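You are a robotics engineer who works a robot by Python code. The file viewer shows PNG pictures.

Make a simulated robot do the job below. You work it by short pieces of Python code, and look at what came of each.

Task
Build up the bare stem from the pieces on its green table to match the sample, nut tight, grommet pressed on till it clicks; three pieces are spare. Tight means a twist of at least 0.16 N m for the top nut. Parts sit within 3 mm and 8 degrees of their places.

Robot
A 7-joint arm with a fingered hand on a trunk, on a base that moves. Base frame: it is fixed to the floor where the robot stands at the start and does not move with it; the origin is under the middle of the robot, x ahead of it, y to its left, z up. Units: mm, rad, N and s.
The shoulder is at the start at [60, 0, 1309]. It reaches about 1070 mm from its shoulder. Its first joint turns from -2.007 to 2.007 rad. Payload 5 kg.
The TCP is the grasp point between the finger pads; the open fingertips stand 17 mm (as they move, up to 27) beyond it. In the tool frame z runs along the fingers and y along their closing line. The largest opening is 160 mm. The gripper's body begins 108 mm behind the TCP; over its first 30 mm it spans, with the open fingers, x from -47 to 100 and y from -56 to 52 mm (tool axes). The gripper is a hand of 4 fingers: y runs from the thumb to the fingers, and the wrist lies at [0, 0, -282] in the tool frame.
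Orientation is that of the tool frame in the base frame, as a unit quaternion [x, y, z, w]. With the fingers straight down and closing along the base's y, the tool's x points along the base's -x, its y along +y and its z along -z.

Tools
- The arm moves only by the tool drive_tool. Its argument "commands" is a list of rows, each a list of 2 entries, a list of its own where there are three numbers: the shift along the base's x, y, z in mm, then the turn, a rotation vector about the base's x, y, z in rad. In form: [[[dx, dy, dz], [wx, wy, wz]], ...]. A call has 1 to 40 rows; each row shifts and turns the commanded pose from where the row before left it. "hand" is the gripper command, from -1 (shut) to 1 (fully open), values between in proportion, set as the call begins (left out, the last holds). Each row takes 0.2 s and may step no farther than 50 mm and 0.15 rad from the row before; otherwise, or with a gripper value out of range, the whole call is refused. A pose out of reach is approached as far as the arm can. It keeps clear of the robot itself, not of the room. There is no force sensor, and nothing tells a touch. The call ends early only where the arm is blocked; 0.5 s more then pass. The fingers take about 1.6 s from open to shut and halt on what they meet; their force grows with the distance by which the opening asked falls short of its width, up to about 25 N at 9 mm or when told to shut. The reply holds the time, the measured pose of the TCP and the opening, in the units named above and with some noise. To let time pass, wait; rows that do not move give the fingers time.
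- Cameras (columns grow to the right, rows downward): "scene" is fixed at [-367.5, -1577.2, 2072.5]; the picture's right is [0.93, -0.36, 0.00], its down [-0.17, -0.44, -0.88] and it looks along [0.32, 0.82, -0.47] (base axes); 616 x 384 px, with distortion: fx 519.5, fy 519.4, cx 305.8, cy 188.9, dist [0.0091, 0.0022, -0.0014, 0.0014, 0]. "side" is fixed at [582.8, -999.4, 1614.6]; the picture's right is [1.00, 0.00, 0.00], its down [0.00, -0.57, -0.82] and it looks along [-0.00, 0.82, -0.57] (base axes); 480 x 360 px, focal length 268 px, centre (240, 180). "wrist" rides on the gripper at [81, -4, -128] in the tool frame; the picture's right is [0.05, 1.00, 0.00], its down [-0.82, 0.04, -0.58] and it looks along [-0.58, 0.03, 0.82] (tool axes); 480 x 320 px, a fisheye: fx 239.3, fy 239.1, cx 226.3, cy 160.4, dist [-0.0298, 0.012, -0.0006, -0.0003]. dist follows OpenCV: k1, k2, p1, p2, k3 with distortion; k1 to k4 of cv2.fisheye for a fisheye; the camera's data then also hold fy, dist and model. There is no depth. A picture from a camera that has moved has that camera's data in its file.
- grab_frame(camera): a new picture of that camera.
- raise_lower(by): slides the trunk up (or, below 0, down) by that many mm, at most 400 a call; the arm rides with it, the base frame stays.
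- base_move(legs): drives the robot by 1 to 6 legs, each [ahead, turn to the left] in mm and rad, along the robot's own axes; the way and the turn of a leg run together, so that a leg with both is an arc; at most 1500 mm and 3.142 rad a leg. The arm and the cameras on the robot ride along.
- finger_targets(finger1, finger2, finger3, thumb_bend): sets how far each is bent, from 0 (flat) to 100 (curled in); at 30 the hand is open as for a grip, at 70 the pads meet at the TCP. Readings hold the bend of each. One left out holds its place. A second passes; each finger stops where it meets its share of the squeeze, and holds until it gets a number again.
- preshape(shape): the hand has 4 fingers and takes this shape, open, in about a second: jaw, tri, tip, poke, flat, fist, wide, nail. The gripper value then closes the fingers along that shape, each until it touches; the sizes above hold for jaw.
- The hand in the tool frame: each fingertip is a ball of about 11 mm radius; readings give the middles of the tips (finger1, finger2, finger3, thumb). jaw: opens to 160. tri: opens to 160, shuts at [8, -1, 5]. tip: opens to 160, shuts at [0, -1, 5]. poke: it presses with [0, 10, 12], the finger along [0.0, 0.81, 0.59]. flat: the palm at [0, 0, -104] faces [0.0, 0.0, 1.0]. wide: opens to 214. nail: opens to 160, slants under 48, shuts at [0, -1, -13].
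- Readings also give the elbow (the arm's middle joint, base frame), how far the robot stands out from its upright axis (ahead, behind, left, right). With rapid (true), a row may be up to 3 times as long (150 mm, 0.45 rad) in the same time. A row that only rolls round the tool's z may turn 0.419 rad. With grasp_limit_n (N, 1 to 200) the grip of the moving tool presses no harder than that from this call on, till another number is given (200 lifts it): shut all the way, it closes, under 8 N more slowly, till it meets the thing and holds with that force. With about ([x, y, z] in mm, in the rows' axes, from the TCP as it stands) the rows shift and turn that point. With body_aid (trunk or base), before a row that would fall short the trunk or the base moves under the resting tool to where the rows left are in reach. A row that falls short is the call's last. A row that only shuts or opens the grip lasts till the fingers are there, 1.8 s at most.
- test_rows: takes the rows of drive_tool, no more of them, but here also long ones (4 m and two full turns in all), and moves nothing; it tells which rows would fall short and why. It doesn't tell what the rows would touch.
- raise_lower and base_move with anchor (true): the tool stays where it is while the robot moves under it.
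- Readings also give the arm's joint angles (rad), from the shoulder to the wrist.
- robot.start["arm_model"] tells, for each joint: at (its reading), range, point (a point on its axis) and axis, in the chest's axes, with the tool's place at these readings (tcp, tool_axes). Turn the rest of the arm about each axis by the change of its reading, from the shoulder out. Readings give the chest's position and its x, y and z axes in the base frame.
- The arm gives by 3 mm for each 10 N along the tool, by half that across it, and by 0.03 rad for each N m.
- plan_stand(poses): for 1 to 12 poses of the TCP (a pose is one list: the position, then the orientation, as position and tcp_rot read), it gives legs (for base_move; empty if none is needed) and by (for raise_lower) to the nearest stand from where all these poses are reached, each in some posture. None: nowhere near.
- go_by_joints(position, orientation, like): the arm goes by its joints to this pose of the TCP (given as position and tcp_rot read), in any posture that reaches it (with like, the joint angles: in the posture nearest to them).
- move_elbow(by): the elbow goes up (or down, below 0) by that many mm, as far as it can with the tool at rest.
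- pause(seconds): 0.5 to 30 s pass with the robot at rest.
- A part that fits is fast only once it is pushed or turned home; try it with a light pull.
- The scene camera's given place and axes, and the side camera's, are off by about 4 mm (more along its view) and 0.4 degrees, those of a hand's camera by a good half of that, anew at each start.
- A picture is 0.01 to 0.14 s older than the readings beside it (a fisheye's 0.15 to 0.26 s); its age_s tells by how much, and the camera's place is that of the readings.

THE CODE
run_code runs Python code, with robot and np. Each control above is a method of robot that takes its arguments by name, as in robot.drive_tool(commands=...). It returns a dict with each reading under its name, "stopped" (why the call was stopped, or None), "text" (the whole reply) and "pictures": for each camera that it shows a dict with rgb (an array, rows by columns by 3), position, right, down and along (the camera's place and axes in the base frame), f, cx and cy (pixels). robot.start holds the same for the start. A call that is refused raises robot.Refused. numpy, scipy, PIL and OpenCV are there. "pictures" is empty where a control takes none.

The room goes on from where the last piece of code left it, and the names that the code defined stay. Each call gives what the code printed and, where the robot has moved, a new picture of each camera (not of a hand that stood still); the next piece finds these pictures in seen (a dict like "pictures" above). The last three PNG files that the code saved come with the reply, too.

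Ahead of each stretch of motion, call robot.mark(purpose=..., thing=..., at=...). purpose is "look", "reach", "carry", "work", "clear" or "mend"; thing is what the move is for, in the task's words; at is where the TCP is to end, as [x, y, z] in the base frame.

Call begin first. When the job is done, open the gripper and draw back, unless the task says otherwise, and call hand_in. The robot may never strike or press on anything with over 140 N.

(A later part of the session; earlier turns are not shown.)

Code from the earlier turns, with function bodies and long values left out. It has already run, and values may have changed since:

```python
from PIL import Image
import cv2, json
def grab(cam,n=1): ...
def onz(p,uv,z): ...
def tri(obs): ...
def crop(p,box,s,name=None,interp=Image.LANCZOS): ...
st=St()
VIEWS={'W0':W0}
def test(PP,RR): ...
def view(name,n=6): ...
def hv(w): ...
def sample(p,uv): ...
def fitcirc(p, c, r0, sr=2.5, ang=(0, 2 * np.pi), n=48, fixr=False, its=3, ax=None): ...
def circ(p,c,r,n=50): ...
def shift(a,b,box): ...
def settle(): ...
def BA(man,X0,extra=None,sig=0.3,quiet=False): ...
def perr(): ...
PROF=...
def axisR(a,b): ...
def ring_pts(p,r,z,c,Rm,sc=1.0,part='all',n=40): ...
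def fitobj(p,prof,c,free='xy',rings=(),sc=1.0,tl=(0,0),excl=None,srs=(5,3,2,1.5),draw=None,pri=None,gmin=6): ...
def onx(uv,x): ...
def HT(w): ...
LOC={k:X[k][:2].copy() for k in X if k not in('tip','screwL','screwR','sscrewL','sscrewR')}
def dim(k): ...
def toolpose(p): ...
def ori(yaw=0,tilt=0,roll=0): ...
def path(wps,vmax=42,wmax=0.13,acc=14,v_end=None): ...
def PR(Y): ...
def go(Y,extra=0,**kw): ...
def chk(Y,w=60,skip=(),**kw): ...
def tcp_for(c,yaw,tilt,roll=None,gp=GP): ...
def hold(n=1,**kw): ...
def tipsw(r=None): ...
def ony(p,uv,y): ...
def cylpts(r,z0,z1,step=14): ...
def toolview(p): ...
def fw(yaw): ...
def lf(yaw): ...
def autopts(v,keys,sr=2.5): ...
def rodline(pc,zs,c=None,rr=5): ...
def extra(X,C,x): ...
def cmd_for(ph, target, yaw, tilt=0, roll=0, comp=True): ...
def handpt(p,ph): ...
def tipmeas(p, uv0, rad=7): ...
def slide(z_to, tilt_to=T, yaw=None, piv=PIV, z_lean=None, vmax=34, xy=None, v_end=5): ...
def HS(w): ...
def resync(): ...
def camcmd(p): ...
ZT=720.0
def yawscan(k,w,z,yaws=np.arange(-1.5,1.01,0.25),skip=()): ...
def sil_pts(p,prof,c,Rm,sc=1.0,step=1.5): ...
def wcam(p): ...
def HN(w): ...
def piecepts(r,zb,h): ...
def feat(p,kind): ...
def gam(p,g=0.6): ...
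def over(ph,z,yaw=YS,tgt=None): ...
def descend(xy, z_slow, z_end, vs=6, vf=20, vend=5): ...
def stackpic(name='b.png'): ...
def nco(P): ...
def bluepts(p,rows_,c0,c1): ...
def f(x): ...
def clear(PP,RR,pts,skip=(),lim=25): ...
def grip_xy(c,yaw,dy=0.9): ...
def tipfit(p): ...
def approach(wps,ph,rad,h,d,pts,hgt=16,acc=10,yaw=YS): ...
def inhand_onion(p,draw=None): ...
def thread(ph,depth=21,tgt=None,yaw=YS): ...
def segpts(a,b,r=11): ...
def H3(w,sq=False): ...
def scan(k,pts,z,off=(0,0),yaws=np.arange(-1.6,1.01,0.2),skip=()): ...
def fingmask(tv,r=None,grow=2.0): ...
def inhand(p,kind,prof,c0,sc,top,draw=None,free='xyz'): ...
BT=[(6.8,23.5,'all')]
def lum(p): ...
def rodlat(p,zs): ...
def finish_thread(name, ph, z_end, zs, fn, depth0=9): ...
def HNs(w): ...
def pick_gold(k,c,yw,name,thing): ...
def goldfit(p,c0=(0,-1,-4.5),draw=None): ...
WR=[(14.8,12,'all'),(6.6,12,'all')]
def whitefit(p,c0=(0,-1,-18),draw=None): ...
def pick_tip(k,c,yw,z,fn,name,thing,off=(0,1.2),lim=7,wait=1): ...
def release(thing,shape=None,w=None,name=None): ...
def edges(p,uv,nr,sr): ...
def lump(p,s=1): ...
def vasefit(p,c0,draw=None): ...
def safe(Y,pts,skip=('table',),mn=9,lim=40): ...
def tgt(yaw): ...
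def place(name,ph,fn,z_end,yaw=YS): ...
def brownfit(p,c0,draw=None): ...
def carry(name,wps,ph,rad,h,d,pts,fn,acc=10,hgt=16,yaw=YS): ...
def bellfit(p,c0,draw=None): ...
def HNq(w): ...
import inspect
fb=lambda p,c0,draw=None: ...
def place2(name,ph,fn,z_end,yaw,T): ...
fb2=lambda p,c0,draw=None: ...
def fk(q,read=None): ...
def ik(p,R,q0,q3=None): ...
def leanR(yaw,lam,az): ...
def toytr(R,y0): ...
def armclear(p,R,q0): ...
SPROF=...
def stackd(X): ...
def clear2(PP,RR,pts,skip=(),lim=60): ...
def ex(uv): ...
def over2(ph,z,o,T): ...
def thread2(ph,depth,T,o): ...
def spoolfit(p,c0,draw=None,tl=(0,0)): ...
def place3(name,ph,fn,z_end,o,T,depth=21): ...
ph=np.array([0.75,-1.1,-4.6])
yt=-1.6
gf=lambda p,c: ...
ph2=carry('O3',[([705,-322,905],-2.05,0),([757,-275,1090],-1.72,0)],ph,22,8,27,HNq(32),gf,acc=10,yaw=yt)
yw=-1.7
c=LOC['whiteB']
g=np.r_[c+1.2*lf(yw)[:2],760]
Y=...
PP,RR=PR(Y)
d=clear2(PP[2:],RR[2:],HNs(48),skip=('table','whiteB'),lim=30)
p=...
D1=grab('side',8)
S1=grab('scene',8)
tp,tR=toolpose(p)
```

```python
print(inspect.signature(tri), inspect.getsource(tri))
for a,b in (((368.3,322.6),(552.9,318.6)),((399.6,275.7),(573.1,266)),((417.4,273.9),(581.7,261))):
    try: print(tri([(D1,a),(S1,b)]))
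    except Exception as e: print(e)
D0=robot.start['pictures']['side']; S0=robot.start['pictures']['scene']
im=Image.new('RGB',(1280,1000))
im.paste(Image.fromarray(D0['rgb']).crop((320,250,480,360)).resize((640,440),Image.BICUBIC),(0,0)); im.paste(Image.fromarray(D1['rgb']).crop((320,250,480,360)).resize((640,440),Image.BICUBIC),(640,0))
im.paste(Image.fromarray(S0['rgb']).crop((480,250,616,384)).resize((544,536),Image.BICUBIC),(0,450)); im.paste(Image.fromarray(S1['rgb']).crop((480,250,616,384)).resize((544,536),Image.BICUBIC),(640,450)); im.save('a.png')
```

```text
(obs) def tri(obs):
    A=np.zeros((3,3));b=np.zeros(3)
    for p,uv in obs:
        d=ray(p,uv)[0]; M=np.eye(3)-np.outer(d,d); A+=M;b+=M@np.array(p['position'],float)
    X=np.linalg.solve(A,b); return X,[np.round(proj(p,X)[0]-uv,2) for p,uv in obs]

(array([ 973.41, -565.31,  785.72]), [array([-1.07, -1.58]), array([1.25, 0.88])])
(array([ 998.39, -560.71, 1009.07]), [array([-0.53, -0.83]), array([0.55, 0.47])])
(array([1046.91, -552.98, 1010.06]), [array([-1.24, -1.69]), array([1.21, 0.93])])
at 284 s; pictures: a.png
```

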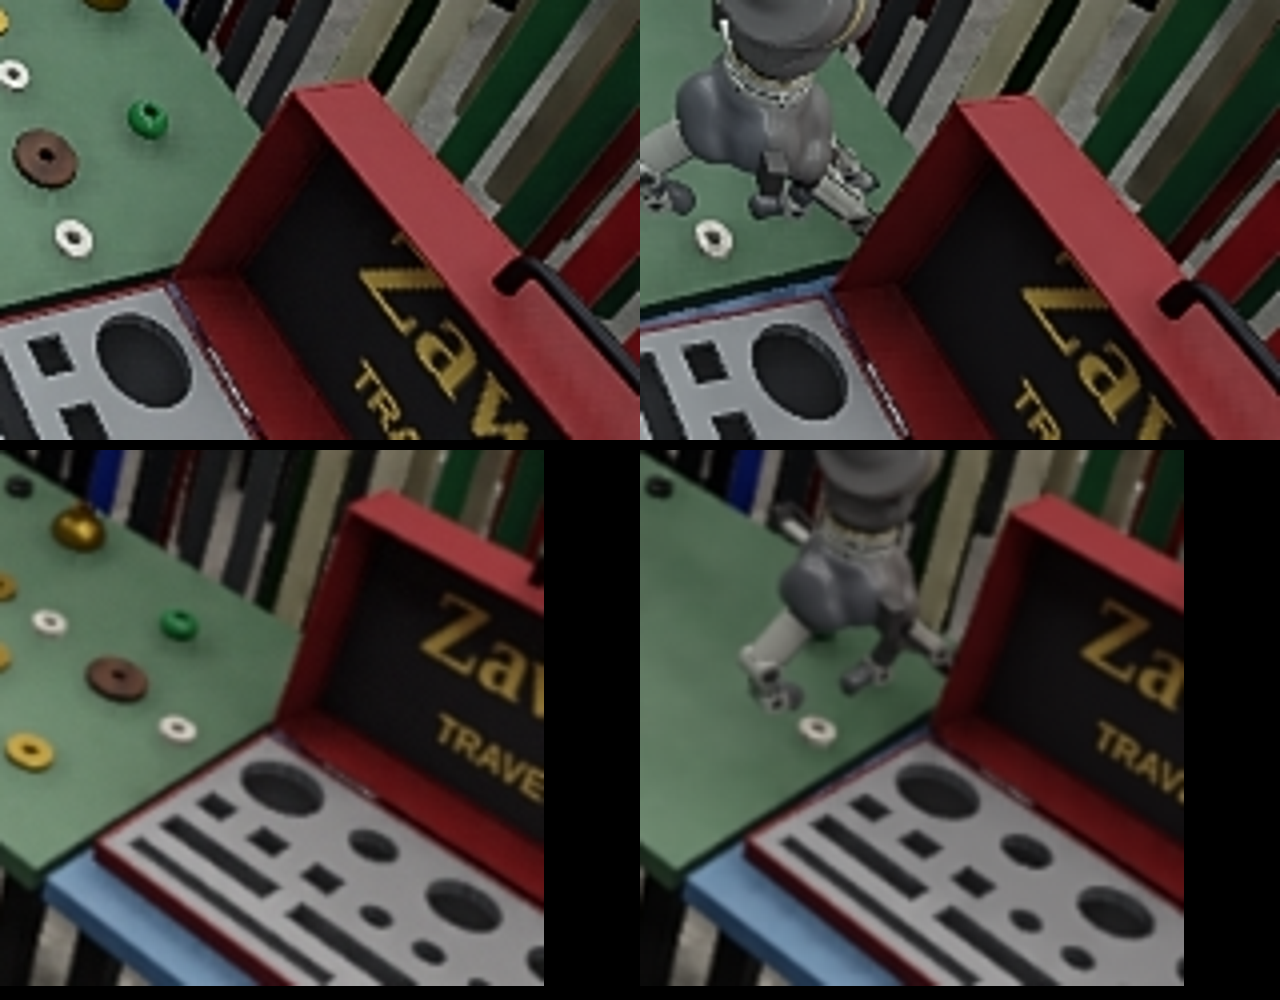

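```python
robot.mark(purpose="mend",thing="red case",at=[916,-500,758])
yw=-1.35; g=np.r_[c+1.2*lf(yw)[:2],758]
r=go(path([(g,yw,0,0)],wmax=0.14,acc=25),extra=2); p=view('P1',8); pc=wcam(p)
x,e,n=fitobj(lum(pc),None,np.r_[c,ZT],'xy',WR,draw='b.png'); print(x,e,n)
D1=grab('side',8); S1=grab('scene',8)
def track(A,B,uv,h=9):
    a=cv2.cvtColor(A['rgb'],cv2.COLOR_RGB2GRAY).astype(np.float32); b=cv2.cvtColor(B['rgb'],cv2.COLOR_RGB2GRAY).astype(np.float32)
    a=A['rgb'].astype(np.float32); b=B['rgb'].astype(np.float32)
    t=a[uv[1]-h:uv[1]+h+1,uv[0]-h:uv[0]+h+1]; s=b[uv[1]-h-9:uv[1]+h+10,uv[0]-h-9:uv[0]+h+10]
    m=cv2.matchTemplate(cv2.resize(s,None,fx=4,fy=4,interpolation=cv2.INTER_CUBIC),cv2.resize(t,None,fx=4,fy=4,interpolation=cv2.INTER_CUBIC),cv2.TM_CCOEFF_NORMED); _,mx,_,l=cv2.minMaxLoc(m); return np.array(uv)+np.array(l)/4-9,mx
import cv2
for A,B,uv,z in ((D0,D1,(356,338),786),(S0,S1,(550,335),786),(S0,S1,(515,348),786),(S0,S1,(590,362),786),(D0,D1,(420,325),880)):
    uv2,mx=track(A,B,uv); a=onz(B,np.array(uv,float),z); b=onz(B,uv2,z); print(uv,uv2,round(mx,2),np.round(a),np.round(np.array(b)-a,1))
```

```text
t 285.5 pos [916.5, -501.1, 757.6] err [ 0.4 -1.2 -0.4] roterr [  5.  -4. -13.] w 41.7 stop None q [0.342, 1.337, -0.293, 1.365, 0.447, 0.611, -1.271] trunk [-920.0, 70.0]
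[ 913.94 -500.58  720.      0.      0.      1.  ] 0.21 80
(356, 338) [359.75 340.75] 0.96 [[ 921. -615.  786.]] [[ 8.2 -7.6  0. ]]
(550, 335) [553.5  335.75] 0.99 [[ 902. -621.  786.]] [[ 8.5 -7.1  0. ]]
(515, 348) [517.5  347.75] 0.97 [[ 748. -627.  786.]] [[ 8.6 -2.1  0. ]]
(590, 362) [593.   363.75] 1.0 [[ 931. -762.  786.]] [[ 3. -9.  0.]]
(420, 325) [425.75 330.  ] 0.97 [[1067. -625.  880.]] [[  8.1 -13.1   0. ]]
at 286 s; pictures: scene, wrist, side, b.png
```

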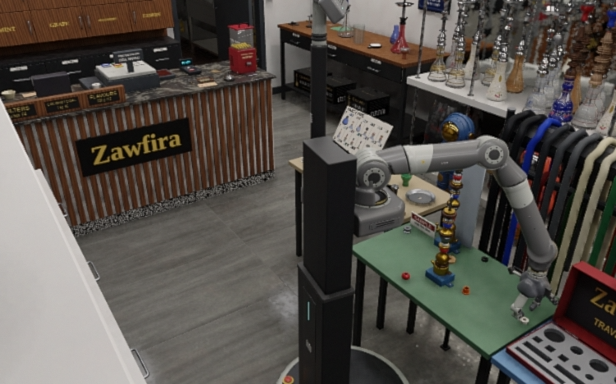

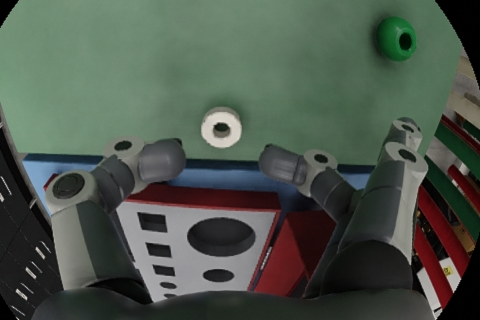

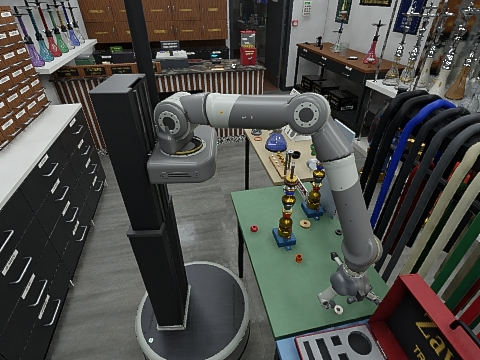

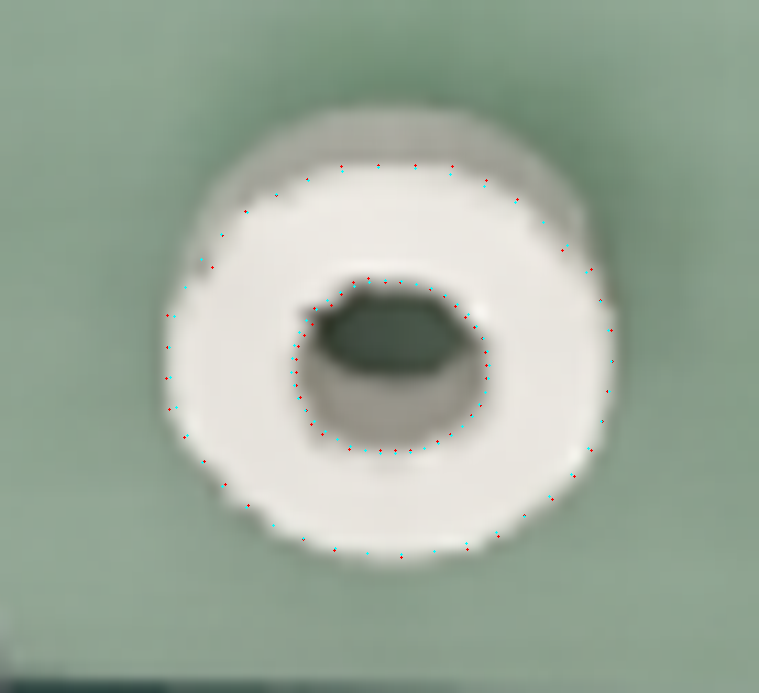

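```python
c=np.array([913.9,-500.6]); g=np.r_[c+1.3*lf(yw)[:2],716.9]
robot.mark(purpose="reach",thing="white ring",at=g.round().tolist())
r=go(path([(np.r_[g[:2],735],yw,0,0),(g,yw,0,0)],acc=14,v_end=4))
p=view('P2a',3); x0=whitefit(p,(0,-1.3,2.5),'b.png')
if abs(x0[1]+1.3)<2.5 and abs(x0[0])<3 and x0[2]>-2 and abs(perr()[:2]).max()<2.5:
    r=hold(1,hand=-1,grasp_limit_n=5); print(r['fingertips'])
    robot.mark(purpose="carry",thing="white ring",at=[772,-171,1058])
    r=go(np.array([np.r_[st.p+[0,0,z],yw,0,0] for z in (0,5,13,21,29,37)]),extra=1); print(r['fingertips']); p=view('P2b',6)
    ph=whitefit(p,(0,-1.3,-3),'a.png'); LOC.pop('whiteB')
```

```text
t 287.0 pos [915.1, -501.2, 718.1] err [-0.1 -0.9  1.2] roterr [  5.  -4. -13.] w 42.5 stop None q [0.344, 1.438, -0.3, 1.278, 0.489, 0.602, -1.281] trunk [-920.0, 70.0]
white [-0.47 -1.23  1.8 ] 0.19 [-0.29 -1.15  1.64  0.01 -0.01  1.  ] at fixed z [-0.97 -1.22]
t 287.7 pos [914.8, -501.7, 717.9] err [-0.4 -1.4  1. ] roterr [ 3. -2. -3.] w 33.4 stop None q [0.344, 1.438, -0.3, 1.278, 0.485, 0.602, -1.285] trunk [-920.0, 70.0]
[[30.3, 120.6, -11.0], [0.8, 25.2, -11.6], [-29.9, 125.6, -14.9], [-0.3, -28.7, -14.3]]
t 289.3 pos [915.8, -500.7, 753.1] err [ 0.6 -0.4 -0.8] roterr [ 3. -3. -1.] w 23.7 stop None q [0.337, 1.354, -0.302, 1.354, 0.469, 0.611, -1.292] trunk [-920.0, 70.0]
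[[30.8, 106.3, 0.2], [0.3, 20.1, -11.6], [-30.8, 103.0, 0.3], [0.3, -28.3, -14.0]]
white [-0.78 -3.63  1.79] 0.25 [ 0.14 -3.6   0.78  0.   -0.02  1.  ] at fixed z [ 2.72 -3.59]
at 289 s; pictures: scene, wrist, side, b.png, a.png
```

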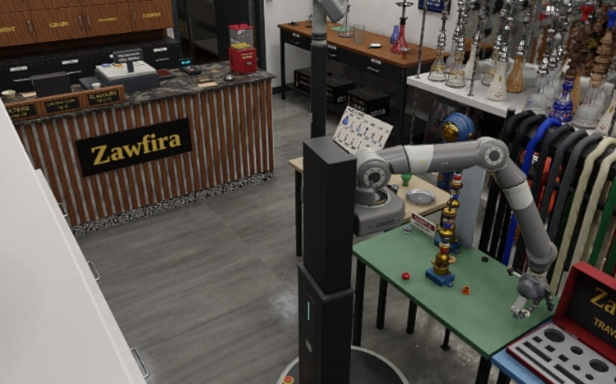

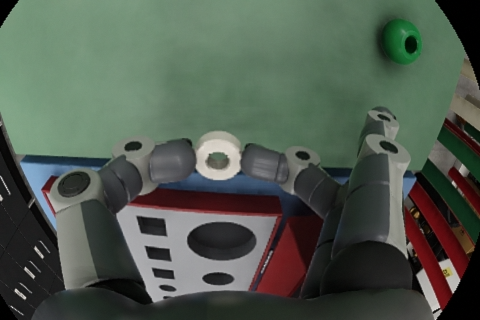

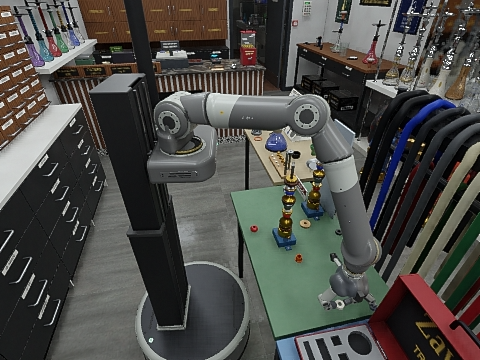

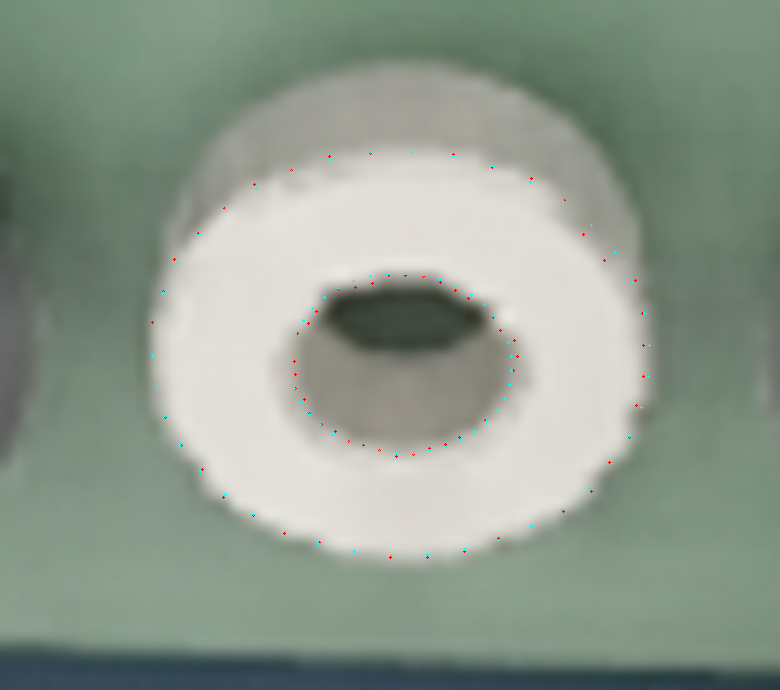

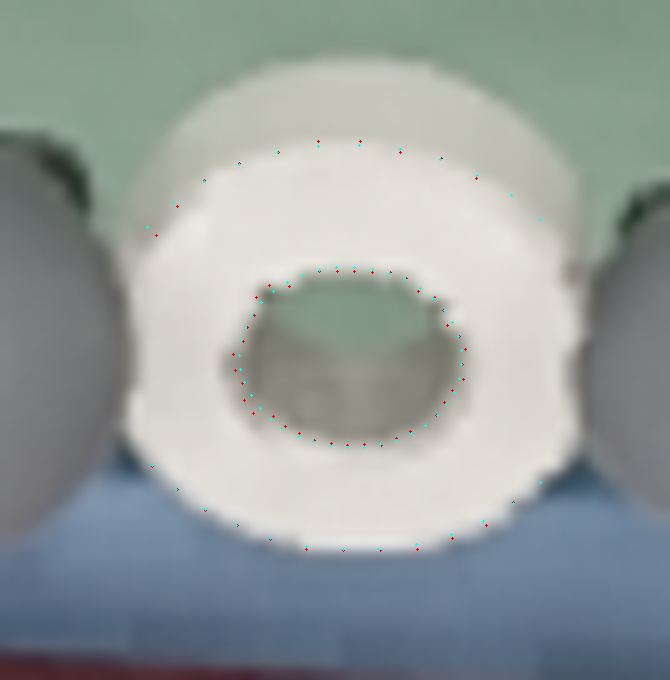

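```python
ph=np.array([-0.5,-3.6,1.5]); yt=-0.6; wf=lambda p,c:whitefit(p,c,'b.png')
ph2=carry('P3',[([895,-462,860],-1.25,0),([835,-290,1075],-0.82,0)],ph,15.5,12,27,HNq(24),wf,acc=11,yaw=yt); print(ph2)
if ph2 is not None:
    T=tgt(yt)-0.3*fw(yt)+0.4*lf(yt)
    ok=place3('P4',ph2,wf,1053,(yt,0,0),T); print(ok)
```

```text
clear {'stem': 17, 'green': 36}
16 rows: every row is in reach
t 293.0 pos [796.5, -184.0, 1133.4] err [ 0.8  0.1 -0.4] roterr [ -0.   6. -11.] w 23.7 stop None q [-0.375, 0.209, -0.37, 2.217, -0.112, 0.857, -1.213] trunk [-920.0, 70.0]
white [-0.19 -3.53  1.29] 0.24 [ 1.09 -3.28 -0.07  0.02 -0.02  1.  ] at fixed z [-0.34 -3.53]
tip fwd,left 0.05 0.28 0.52
[-0.35 -3.53  1.39]
t 295.0 pos [772.0, -168.4, 1096.3] err [-1.3 -0.1 -0.6] roterr [ -0.   6. -11.] w 23.7 stop None q [-0.391, 0.244, -0.337, 2.299, -0.045, 0.721, -1.155] trunk [-920.0, 70.0]
white [-0.61 -3.43  1.9 ] 0.28 [ 0.14 -3.5   1.14 -0.01 -0.02  1.  ] at fixed z [-0.23 -3.42]
free True
t 296.1 pos [774.6, -167.6, 1053.6] err [1.3 0.7 0.6] roterr [  3.  -3. -11.] w 23.7 stop None q [-0.342, 0.346, -0.29, 2.32, 0.068, 0.572, -1.183] trunk [-920.0, 70.0]
True
at 296 s; pictures: scene, wrist, side, c.png, b.png, a.png
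```

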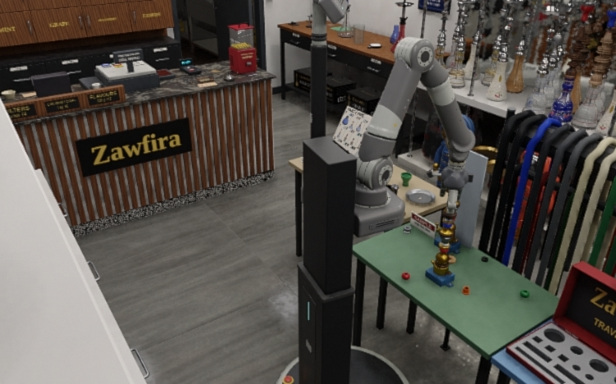

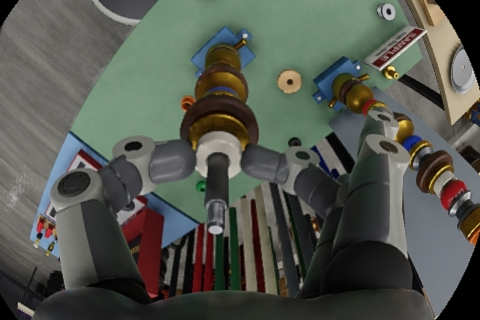

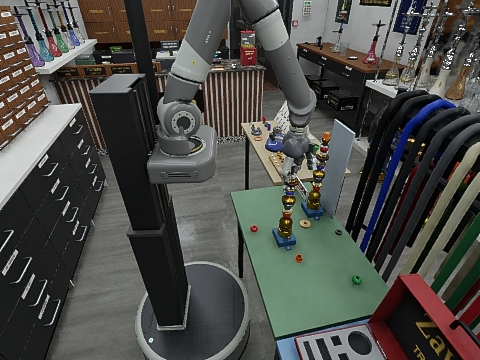

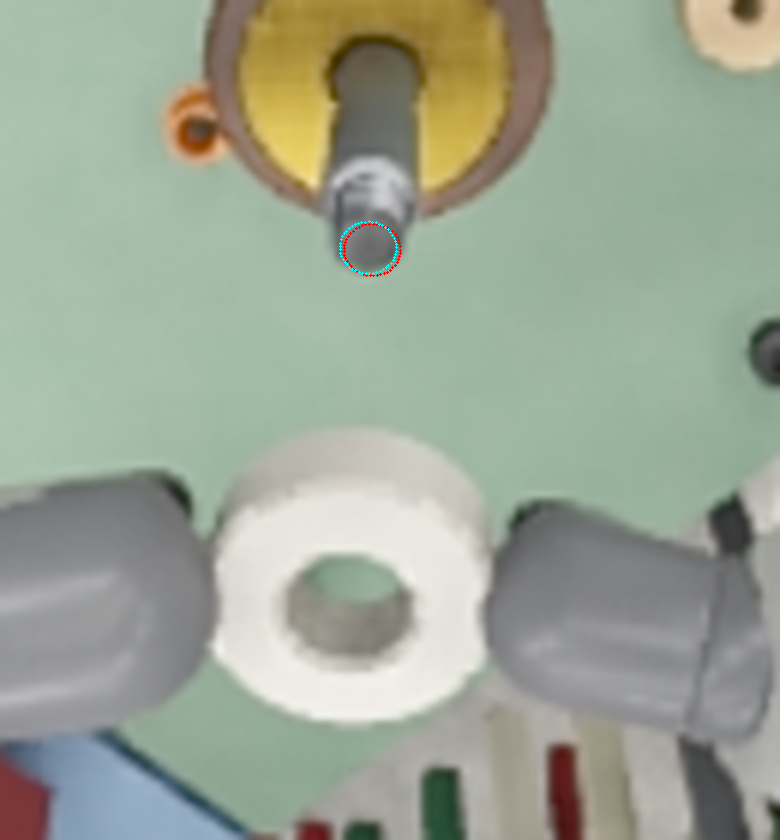

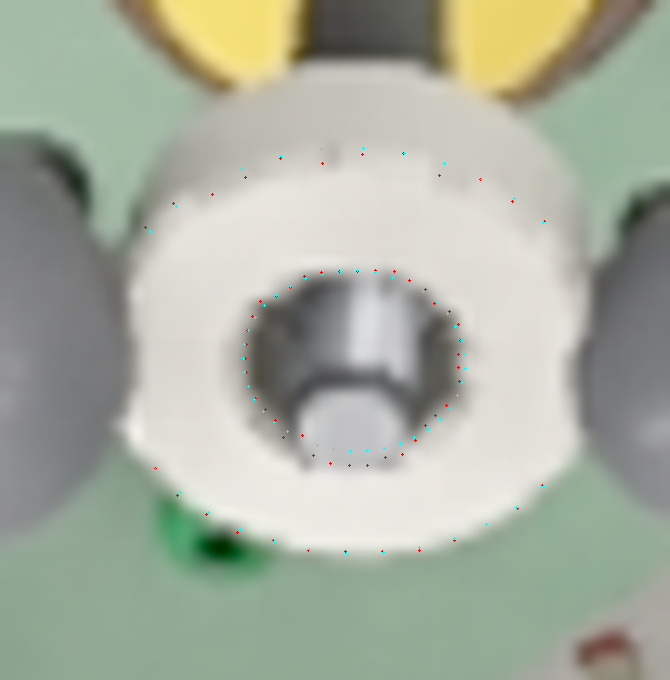

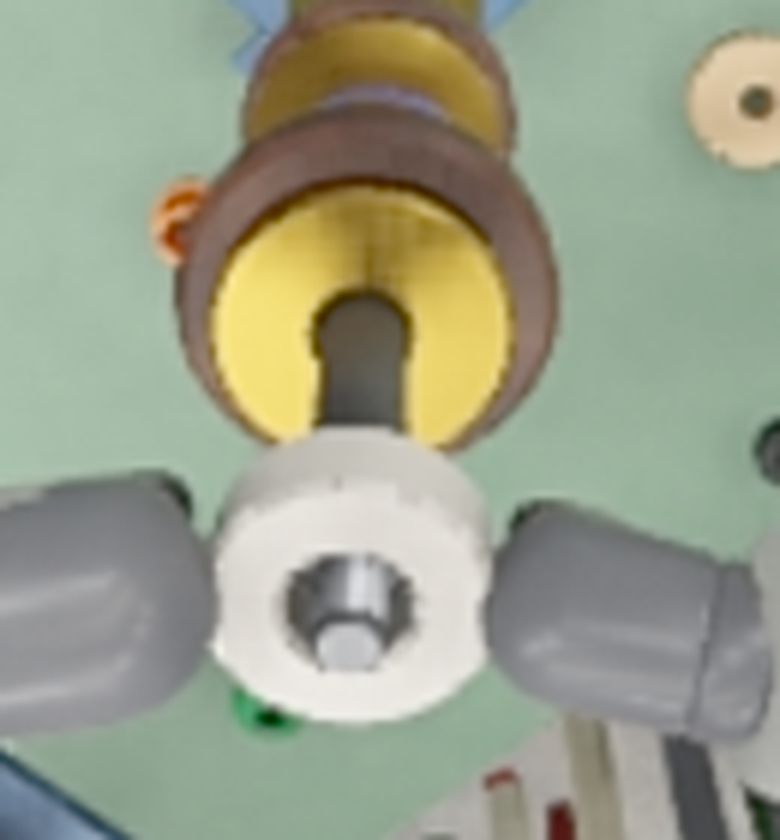

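```python
release('white ring',shape='tri',name='P5'); st.stack=1060; SPROF[-1:]=[(1048,1060,15),(1060,1119,6)]
yw=-0.4; c=LOC['redB']; g=np.r_[c+11*fw(yw)[:2]+1.2*lf(yw)[:2],778]
Y=path([(st.p-70*fw(yt)+[0,0,2],-0.58,0,0),([682,-105,965],-0.5,0,0),(np.r_[g[:2]+[6,4],860],-0.43,0,0),(g,yw,0,0)],vmax=42,acc=12)
PP,RR=PR(Y); dd=[clear2([p_],[R],H3(max(54,160-22*max(i-1,0))),skip=('table','redB'),lim=30)[0] for i,(p_,R) in enumerate(zip(PP,RR))]; print(dd); print(Y.round(1))
if test(PP,RR) and min(min(d.values()) for d in dd)>=12:
    robot.mark(purpose="reach",thing="red bead",at=[round(g[0]),round(g[1]),738])
    r=go(Y,extra=2,hand=hv(54)); p=view('Q1',8); pc=wcam(p)
    x,e,n=fitobj(feat(pc,'red'),PROF['bead'],np.r_[c,ZT],'xy',sc=1.03,draw='a.png'); print(x,e,n)
```

```text
t 297.0 pos [773.7, -167.3, 1052.8] err [ 0.4  1.  -0.2] roterr [  5.  -6. -11.] w 159.8 stop None q [-0.342, 0.344, -0.29, 2.32, 0.068, 0.572, -1.185] trunk [-920.0, 70.0]
[{'stack': 34}, {'stack': 35}, {'stack': 39}, {'stack': 40}, {'stack': 40}, {'stack': 48}, {'stack': 41}, {'stack': 42}, {'stack': 46}, {'stack': 40}, {'stack': 33}, {'stack': 34}, {'stack': 34}]
[[ 773.3 -168.3 1053.    -0.6    0.     0. ]
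 [ 767.4 -164.3 1053.5   -0.6    0.     0. ]
 [ 751.6 -153.5 1054.3   -0.6    0.     0. ]
 [ 725.9 -136.  1055.    -0.6    0.     0. ]
 [ 700.6 -116.6 1035.9   -0.6    0.     0. ]
 [ 689.8 -107.7  996.4   -0.5    0.     0. ]
 [ 679.3 -105.3  955.9   -0.5    0.     0. ]
 [ 668.  -110.8  915.8   -0.5    0.     0. ]
 [ 659.3 -117.9  875.4   -0.4    0.     0. ]
 [ 654.5 -121.2  834.9   -0.4    0.     0. ]
 [ 652.  -122.8  804.    -0.4    0.     0. ]
 [ 651.3 -123.4  785.    -0.4    0.     0. ]
 [ 651.2 -123.5  778.    -0.4    0.     0. ]]
12 rows: every row is in reach
t 299.9 pos [650.5, -123.0, 778.4] err [-0.7  0.5  0.4] roterr [ 2. -2. -7.] w 55.3 stop None q [-0.18, 1.122, 0.089, 2.354, 0.332, -0.398, -1.019] trunk [-920.0, 70.0]
[ 640.87 -120.62  720.      0.      0.      1.03] 0.13 85
at 300 s; pictures: scene, wrist, side, b.png, a.png
```

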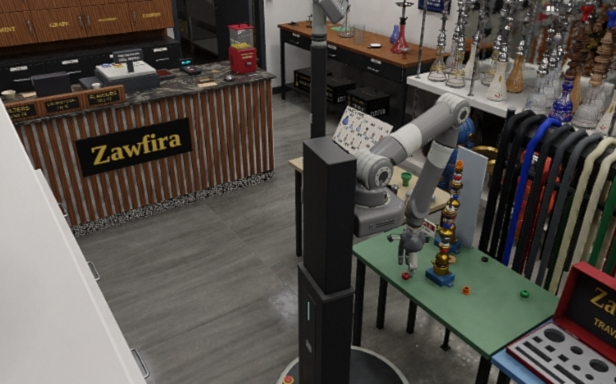

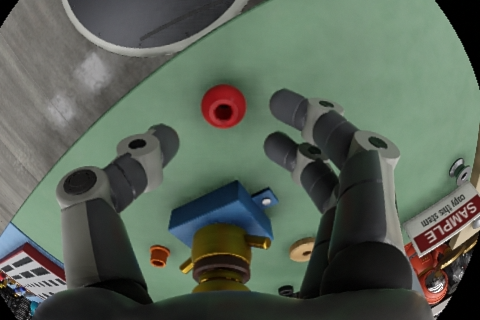

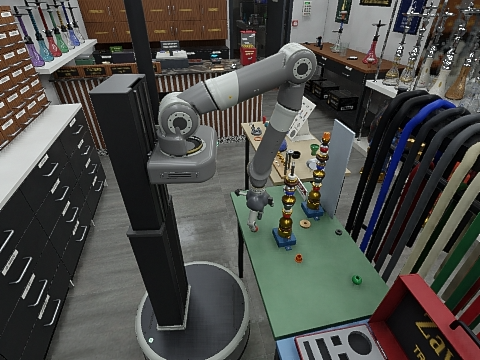

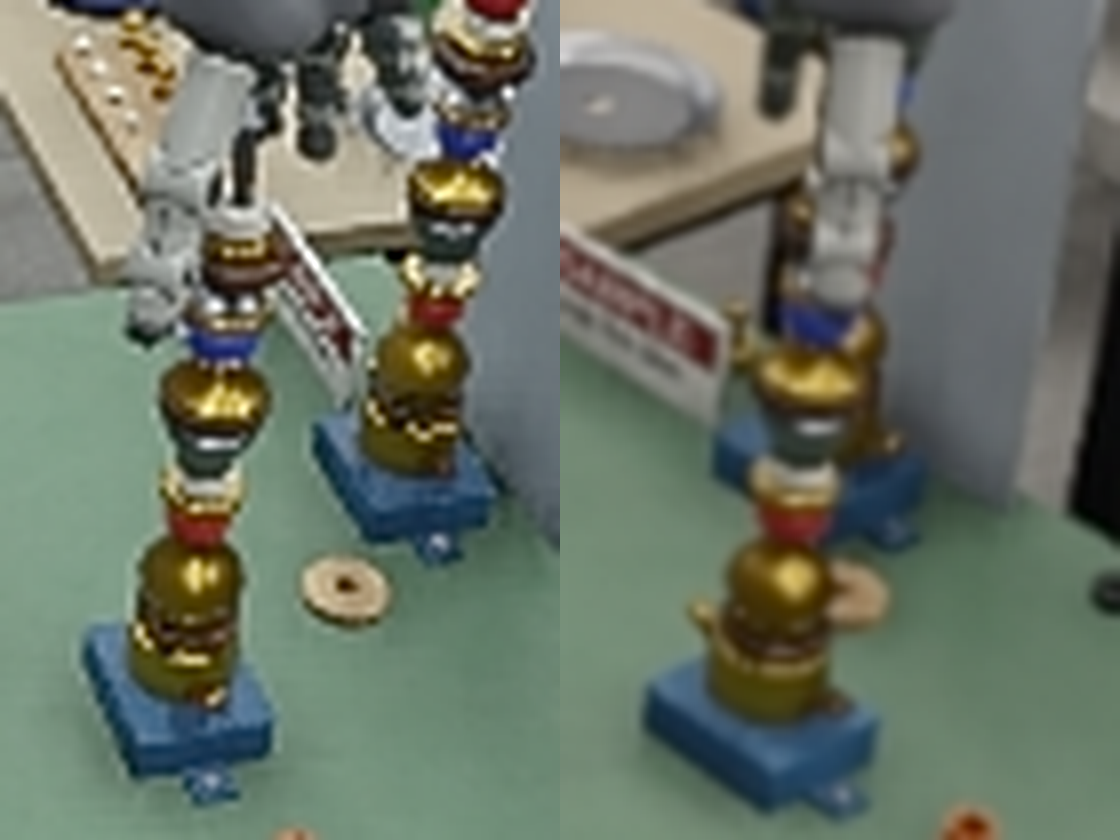

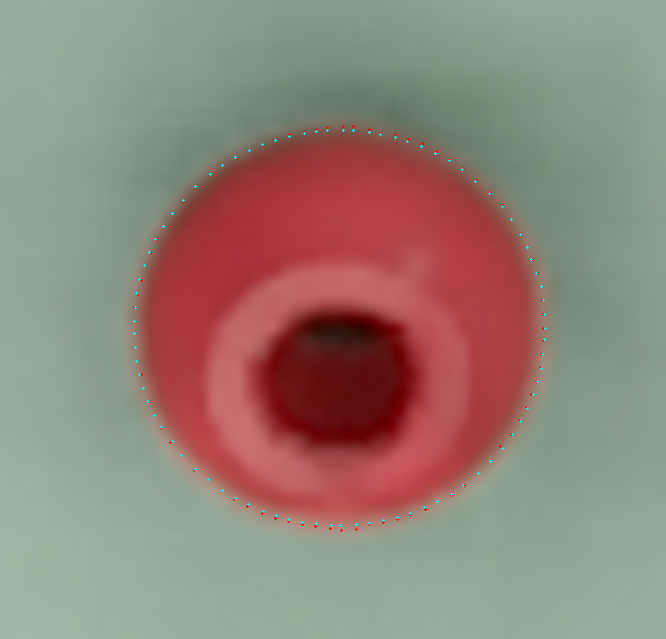

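```python
qn=np.array(st.r['joint angles']); print(fk(qn)[0].round()); c=np.array([640.9,-120.6]); g=np.r_[c+11*fw(yw)[:2]+1.2*lf(yw)[:2],738.3]
d,qq=armclear(g,ori(yw),qn); print(d,qq, clear2([g],[ori(yw)],H3(54,True),skip=('table','redB'),lim=40))
fr=lambda p,c0,draw=None: inhand(p,'red','bead',c0,1.03,BT,draw)[0][:3]
if d['arm_rod']>22:
    ph=pick_tip('redB',c,yw,738.3,fr,'Q2','red bead',off=(11,1.2),lim=7,wait=2); print(ph)
```

```text
[[ 392. -214. 1211.]
 [ 392. -214. 1311.]
 [ 494. -191. 1361.]
 [ 748. -130. 1443.]
 [ 741. -121. 1312.]
 [ 652. -124. 1060.]
 [ 652. -124.  990.]]
{'arm_rod': 36, 'arm_samp': 180, 'arm_board': 248} [-0.17  1.24  0.09  2.27  0.34 -0.44 -1.03] ({'stack': 33}, array([ -68.,    0., -293.]))
t 301.2 pos [651.4, -121.9, 738.7] err [-0.1  1.9  0.4] roterr [ 2. -2. -7.] w 55.3 stop None q [-0.178, 1.234, 0.086, 2.276, 0.323, -0.438, -1.002] trunk [-920.0, 70.0]
in hand [-11.33  -1.03 -19.61] sc 1.03 0.1 top offset [-0.55 -0.05] 0.32
t 302.9 pos [651.1, -121.9, 739.1] err [-0.4  1.9  0.8] roterr [ 2. -2. -7.] w 27.0 stop None q [-0.178, 1.234, 0.086, 2.278, 0.323, -0.438, -1.002] trunk [-920.0, 70.0]
[[29.6, 19.4, 7.4], [-0.4, 26.2, 6.4], [-30.8, 125.5, -15.2], [0.4, -28.2, 4.2]]
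t 303.8 pos [651.1, -121.9, 738.8] err [-0.4  1.9  0.5] roterr [ 2. -2. -7.] w 24.7 stop None q [-0.178, 1.234, 0.086, 2.278, 0.323, -0.438, -1.002] trunk [-920.0, 70.0]
[[30.3, 16.6, 5.5], [0.0, 24.3, 5.4], [-29.8, 114.1, -5.8], [-0.1, -27.0, 3.8]]
t 305.2 pos [652.3, -123.6, 778.5] err [0.8 0.2 0.2] roterr [ 2. -2. -7.] w 24.7 stop None q [-0.183, 1.117, 0.084, 2.358, 0.316, -0.396, -1.004] trunk [-920.0, 70.0]
[[30.3, 16.6, 5.5], [0.0, 24.3, 5.4], [-30.0, 100.9, 1.9], [-0.1, -27.0, 3.8]]
in hand [-11.19  -1.23 -19.03] sc 1.03 0.12 top offset [-0.45 -0.3 ] 0.29
[-11.19  -1.23 -19.03]
at 305 s; pictures: scene, wrist, side, a.png
```

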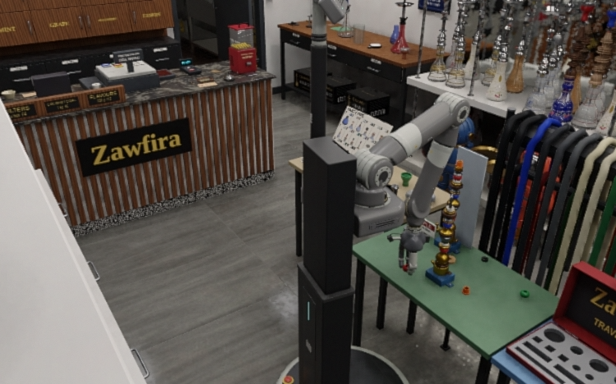

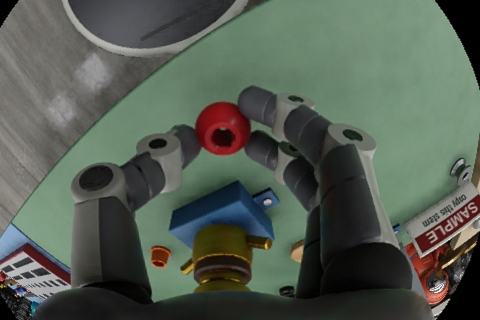

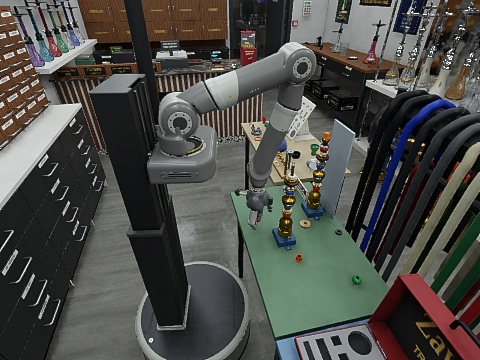

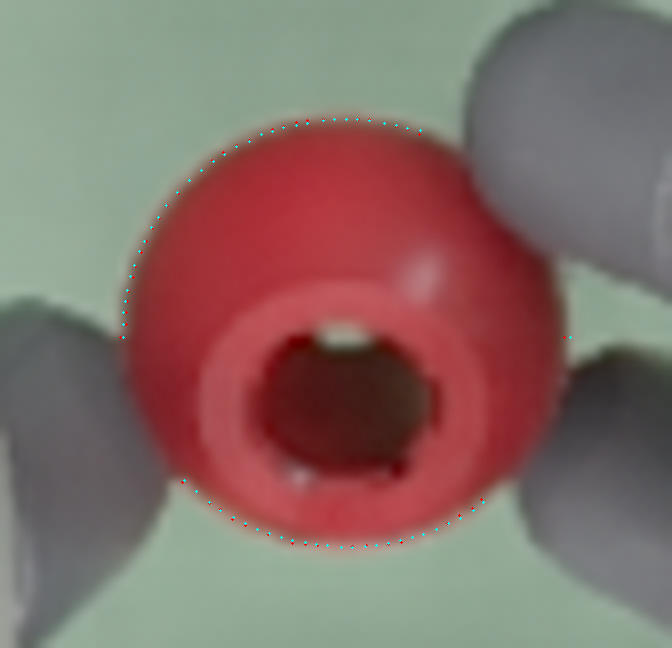

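```python
ph=np.array([-11.2,-1.25,-19.0]); yt=-0.4; robot.mark(purpose="carry",thing="red bead",at=[782,-175,1082])
fr2=lambda p,c0,draw=None: inhand(p,'red','bead',c0,1.03,BT,draw,free='xy')[0][:3]
ph2=carry('Q3',[([657,-119,860],yt,0),([682,-107,970],yt,0),([705,-128,1100],yt,0)],ph,18,24,-52,H3(25,True),fr2,acc=10,yaw=yt); print(ph2)
if ph2 is not None:
    tm,_=tipfit(VIEWS['Q3']); T=0.5*(tgt(yt)+tm)
    ok=place3('Q4',ph2,fr,1083,(yt,0,0),T); print(ok)
```

```text
clear {'stem': 33, 'stack': 32}
14 rows: every row is in reach
t 308.5 pos [734.3, -155.5, 1156.1] err [ 0.3 -0.9  1.8] roterr [ 2. -2. -7.] w 24.7 stop None q [-0.468, 0.023, -0.346, 2.365, -0.215, 0.876, -1.241] trunk [-920.0, 70.0]
in hand [-11.03  -1.19 -19.  ] sc 1.03 0.22 top offset [-0.22 -0.17] 0.45
tip fwd,left -0.71 1.68 0.12
CHECK
None
at 309 s; pictures: scene, wrist, side, c.png
```

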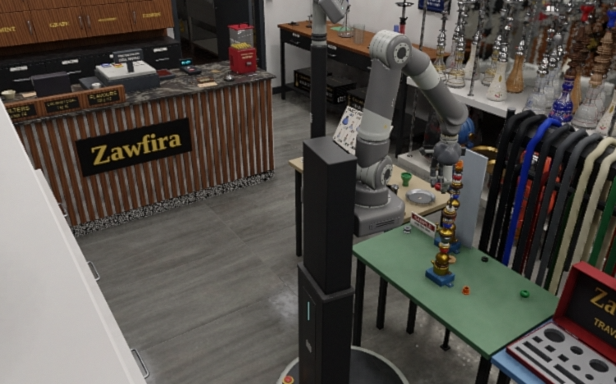

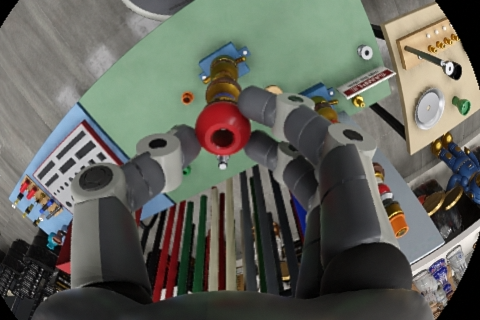

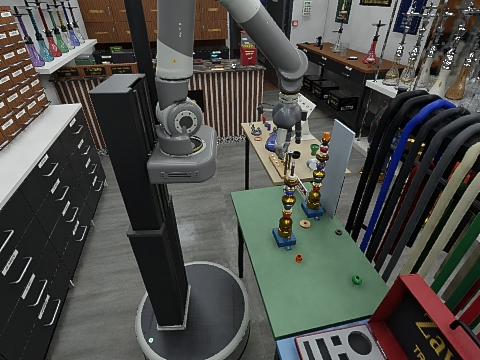

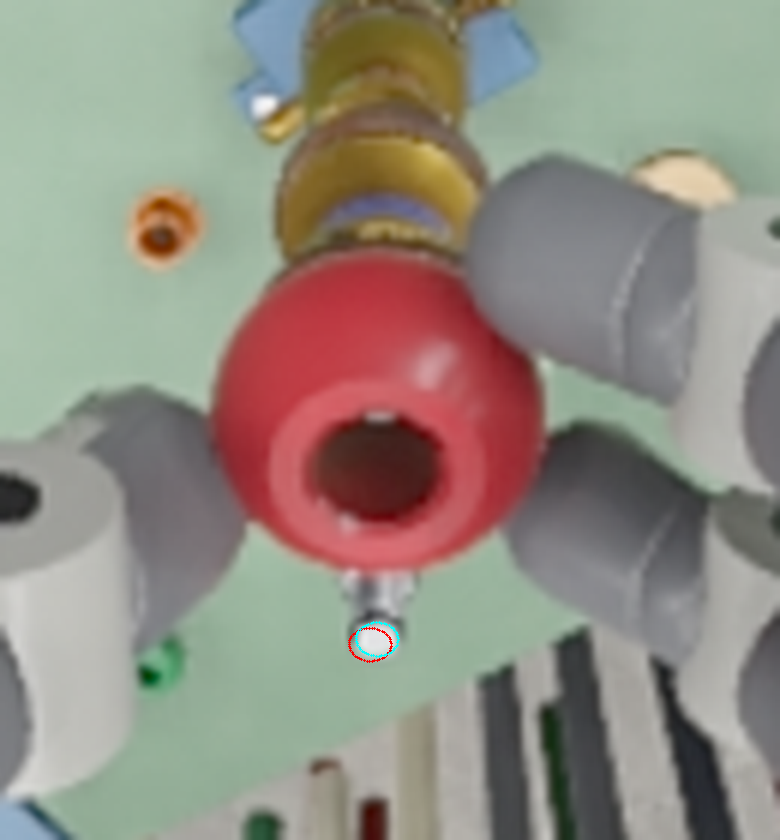

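```python
T=tgt(yt)-0.3*fw(yt)+0.8*lf(yt)
ok=place3('Q4',ph,fr,1083,(yt,0,0),T); print(ok)
```

```text
t 310.8 pos [781.2, -174.0, 1117.7] err [-0.7 -0.   0.4] roterr [ 4. -1. -7.] w 24.9 stop None q [-0.387, 0.211, -0.354, 2.267, -0.084, 0.789, -1.381] trunk [-920.0, 70.0]
in hand [-11.51  -1.06 -17.96] sc 1.03 0.14 top offset [-0.1   0.07] 0.41
free True
t 311.9 pos [781.3, -173.8, 1083.0] err [-0.6  0.2  0. ] roterr [ 2. -2. -7.] w 24.8 stop None q [-0.36, 0.288, -0.328, 2.286, -0.005, 0.682, -1.396] trunk [-920.0, 70.0]
True
at 312 s; pictures: scene, wrist, side, a.png
```

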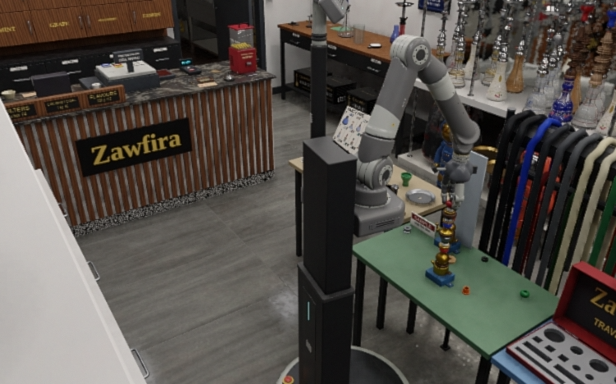

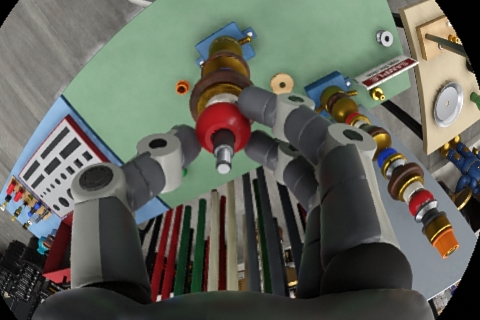

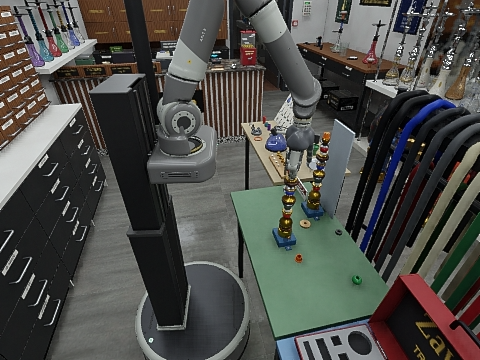

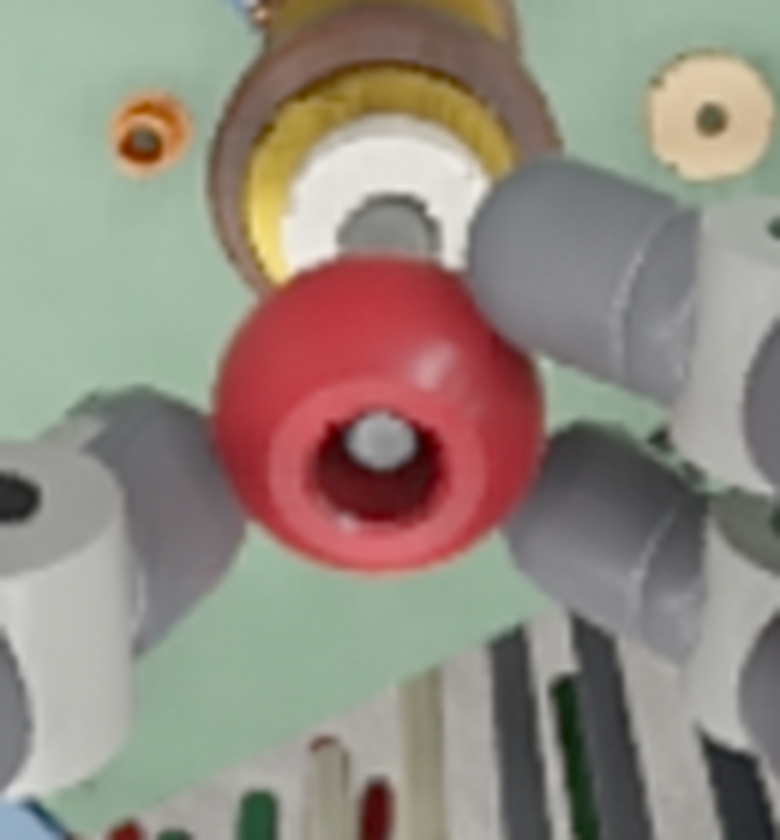

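```python
release('red bead',w=52,name='Q5'); st.stack=1084; SPROF[-1:]=[(1060,1084,18),(1084,1119,6)]
crop(gam(VIEWS['Q3']),(320,0,480,160),6,'a.png'); crop(gam(VIEWS['K1']),(150,100,480,320),4,'c.png')
```

```text
t 313.4 pos [781.4, -173.6, 1083.4] err [-0.5  0.4  0.4] roterr [ 2. -2. -7.] w 50.7 stop None q [-0.36, 0.286, -0.328, 2.286, -0.005, 0.682, -1.396] trunk [-920.0, 70.0]
at 313 s; pictures: scene, wrist, side, b.png, a.png, c.png
```

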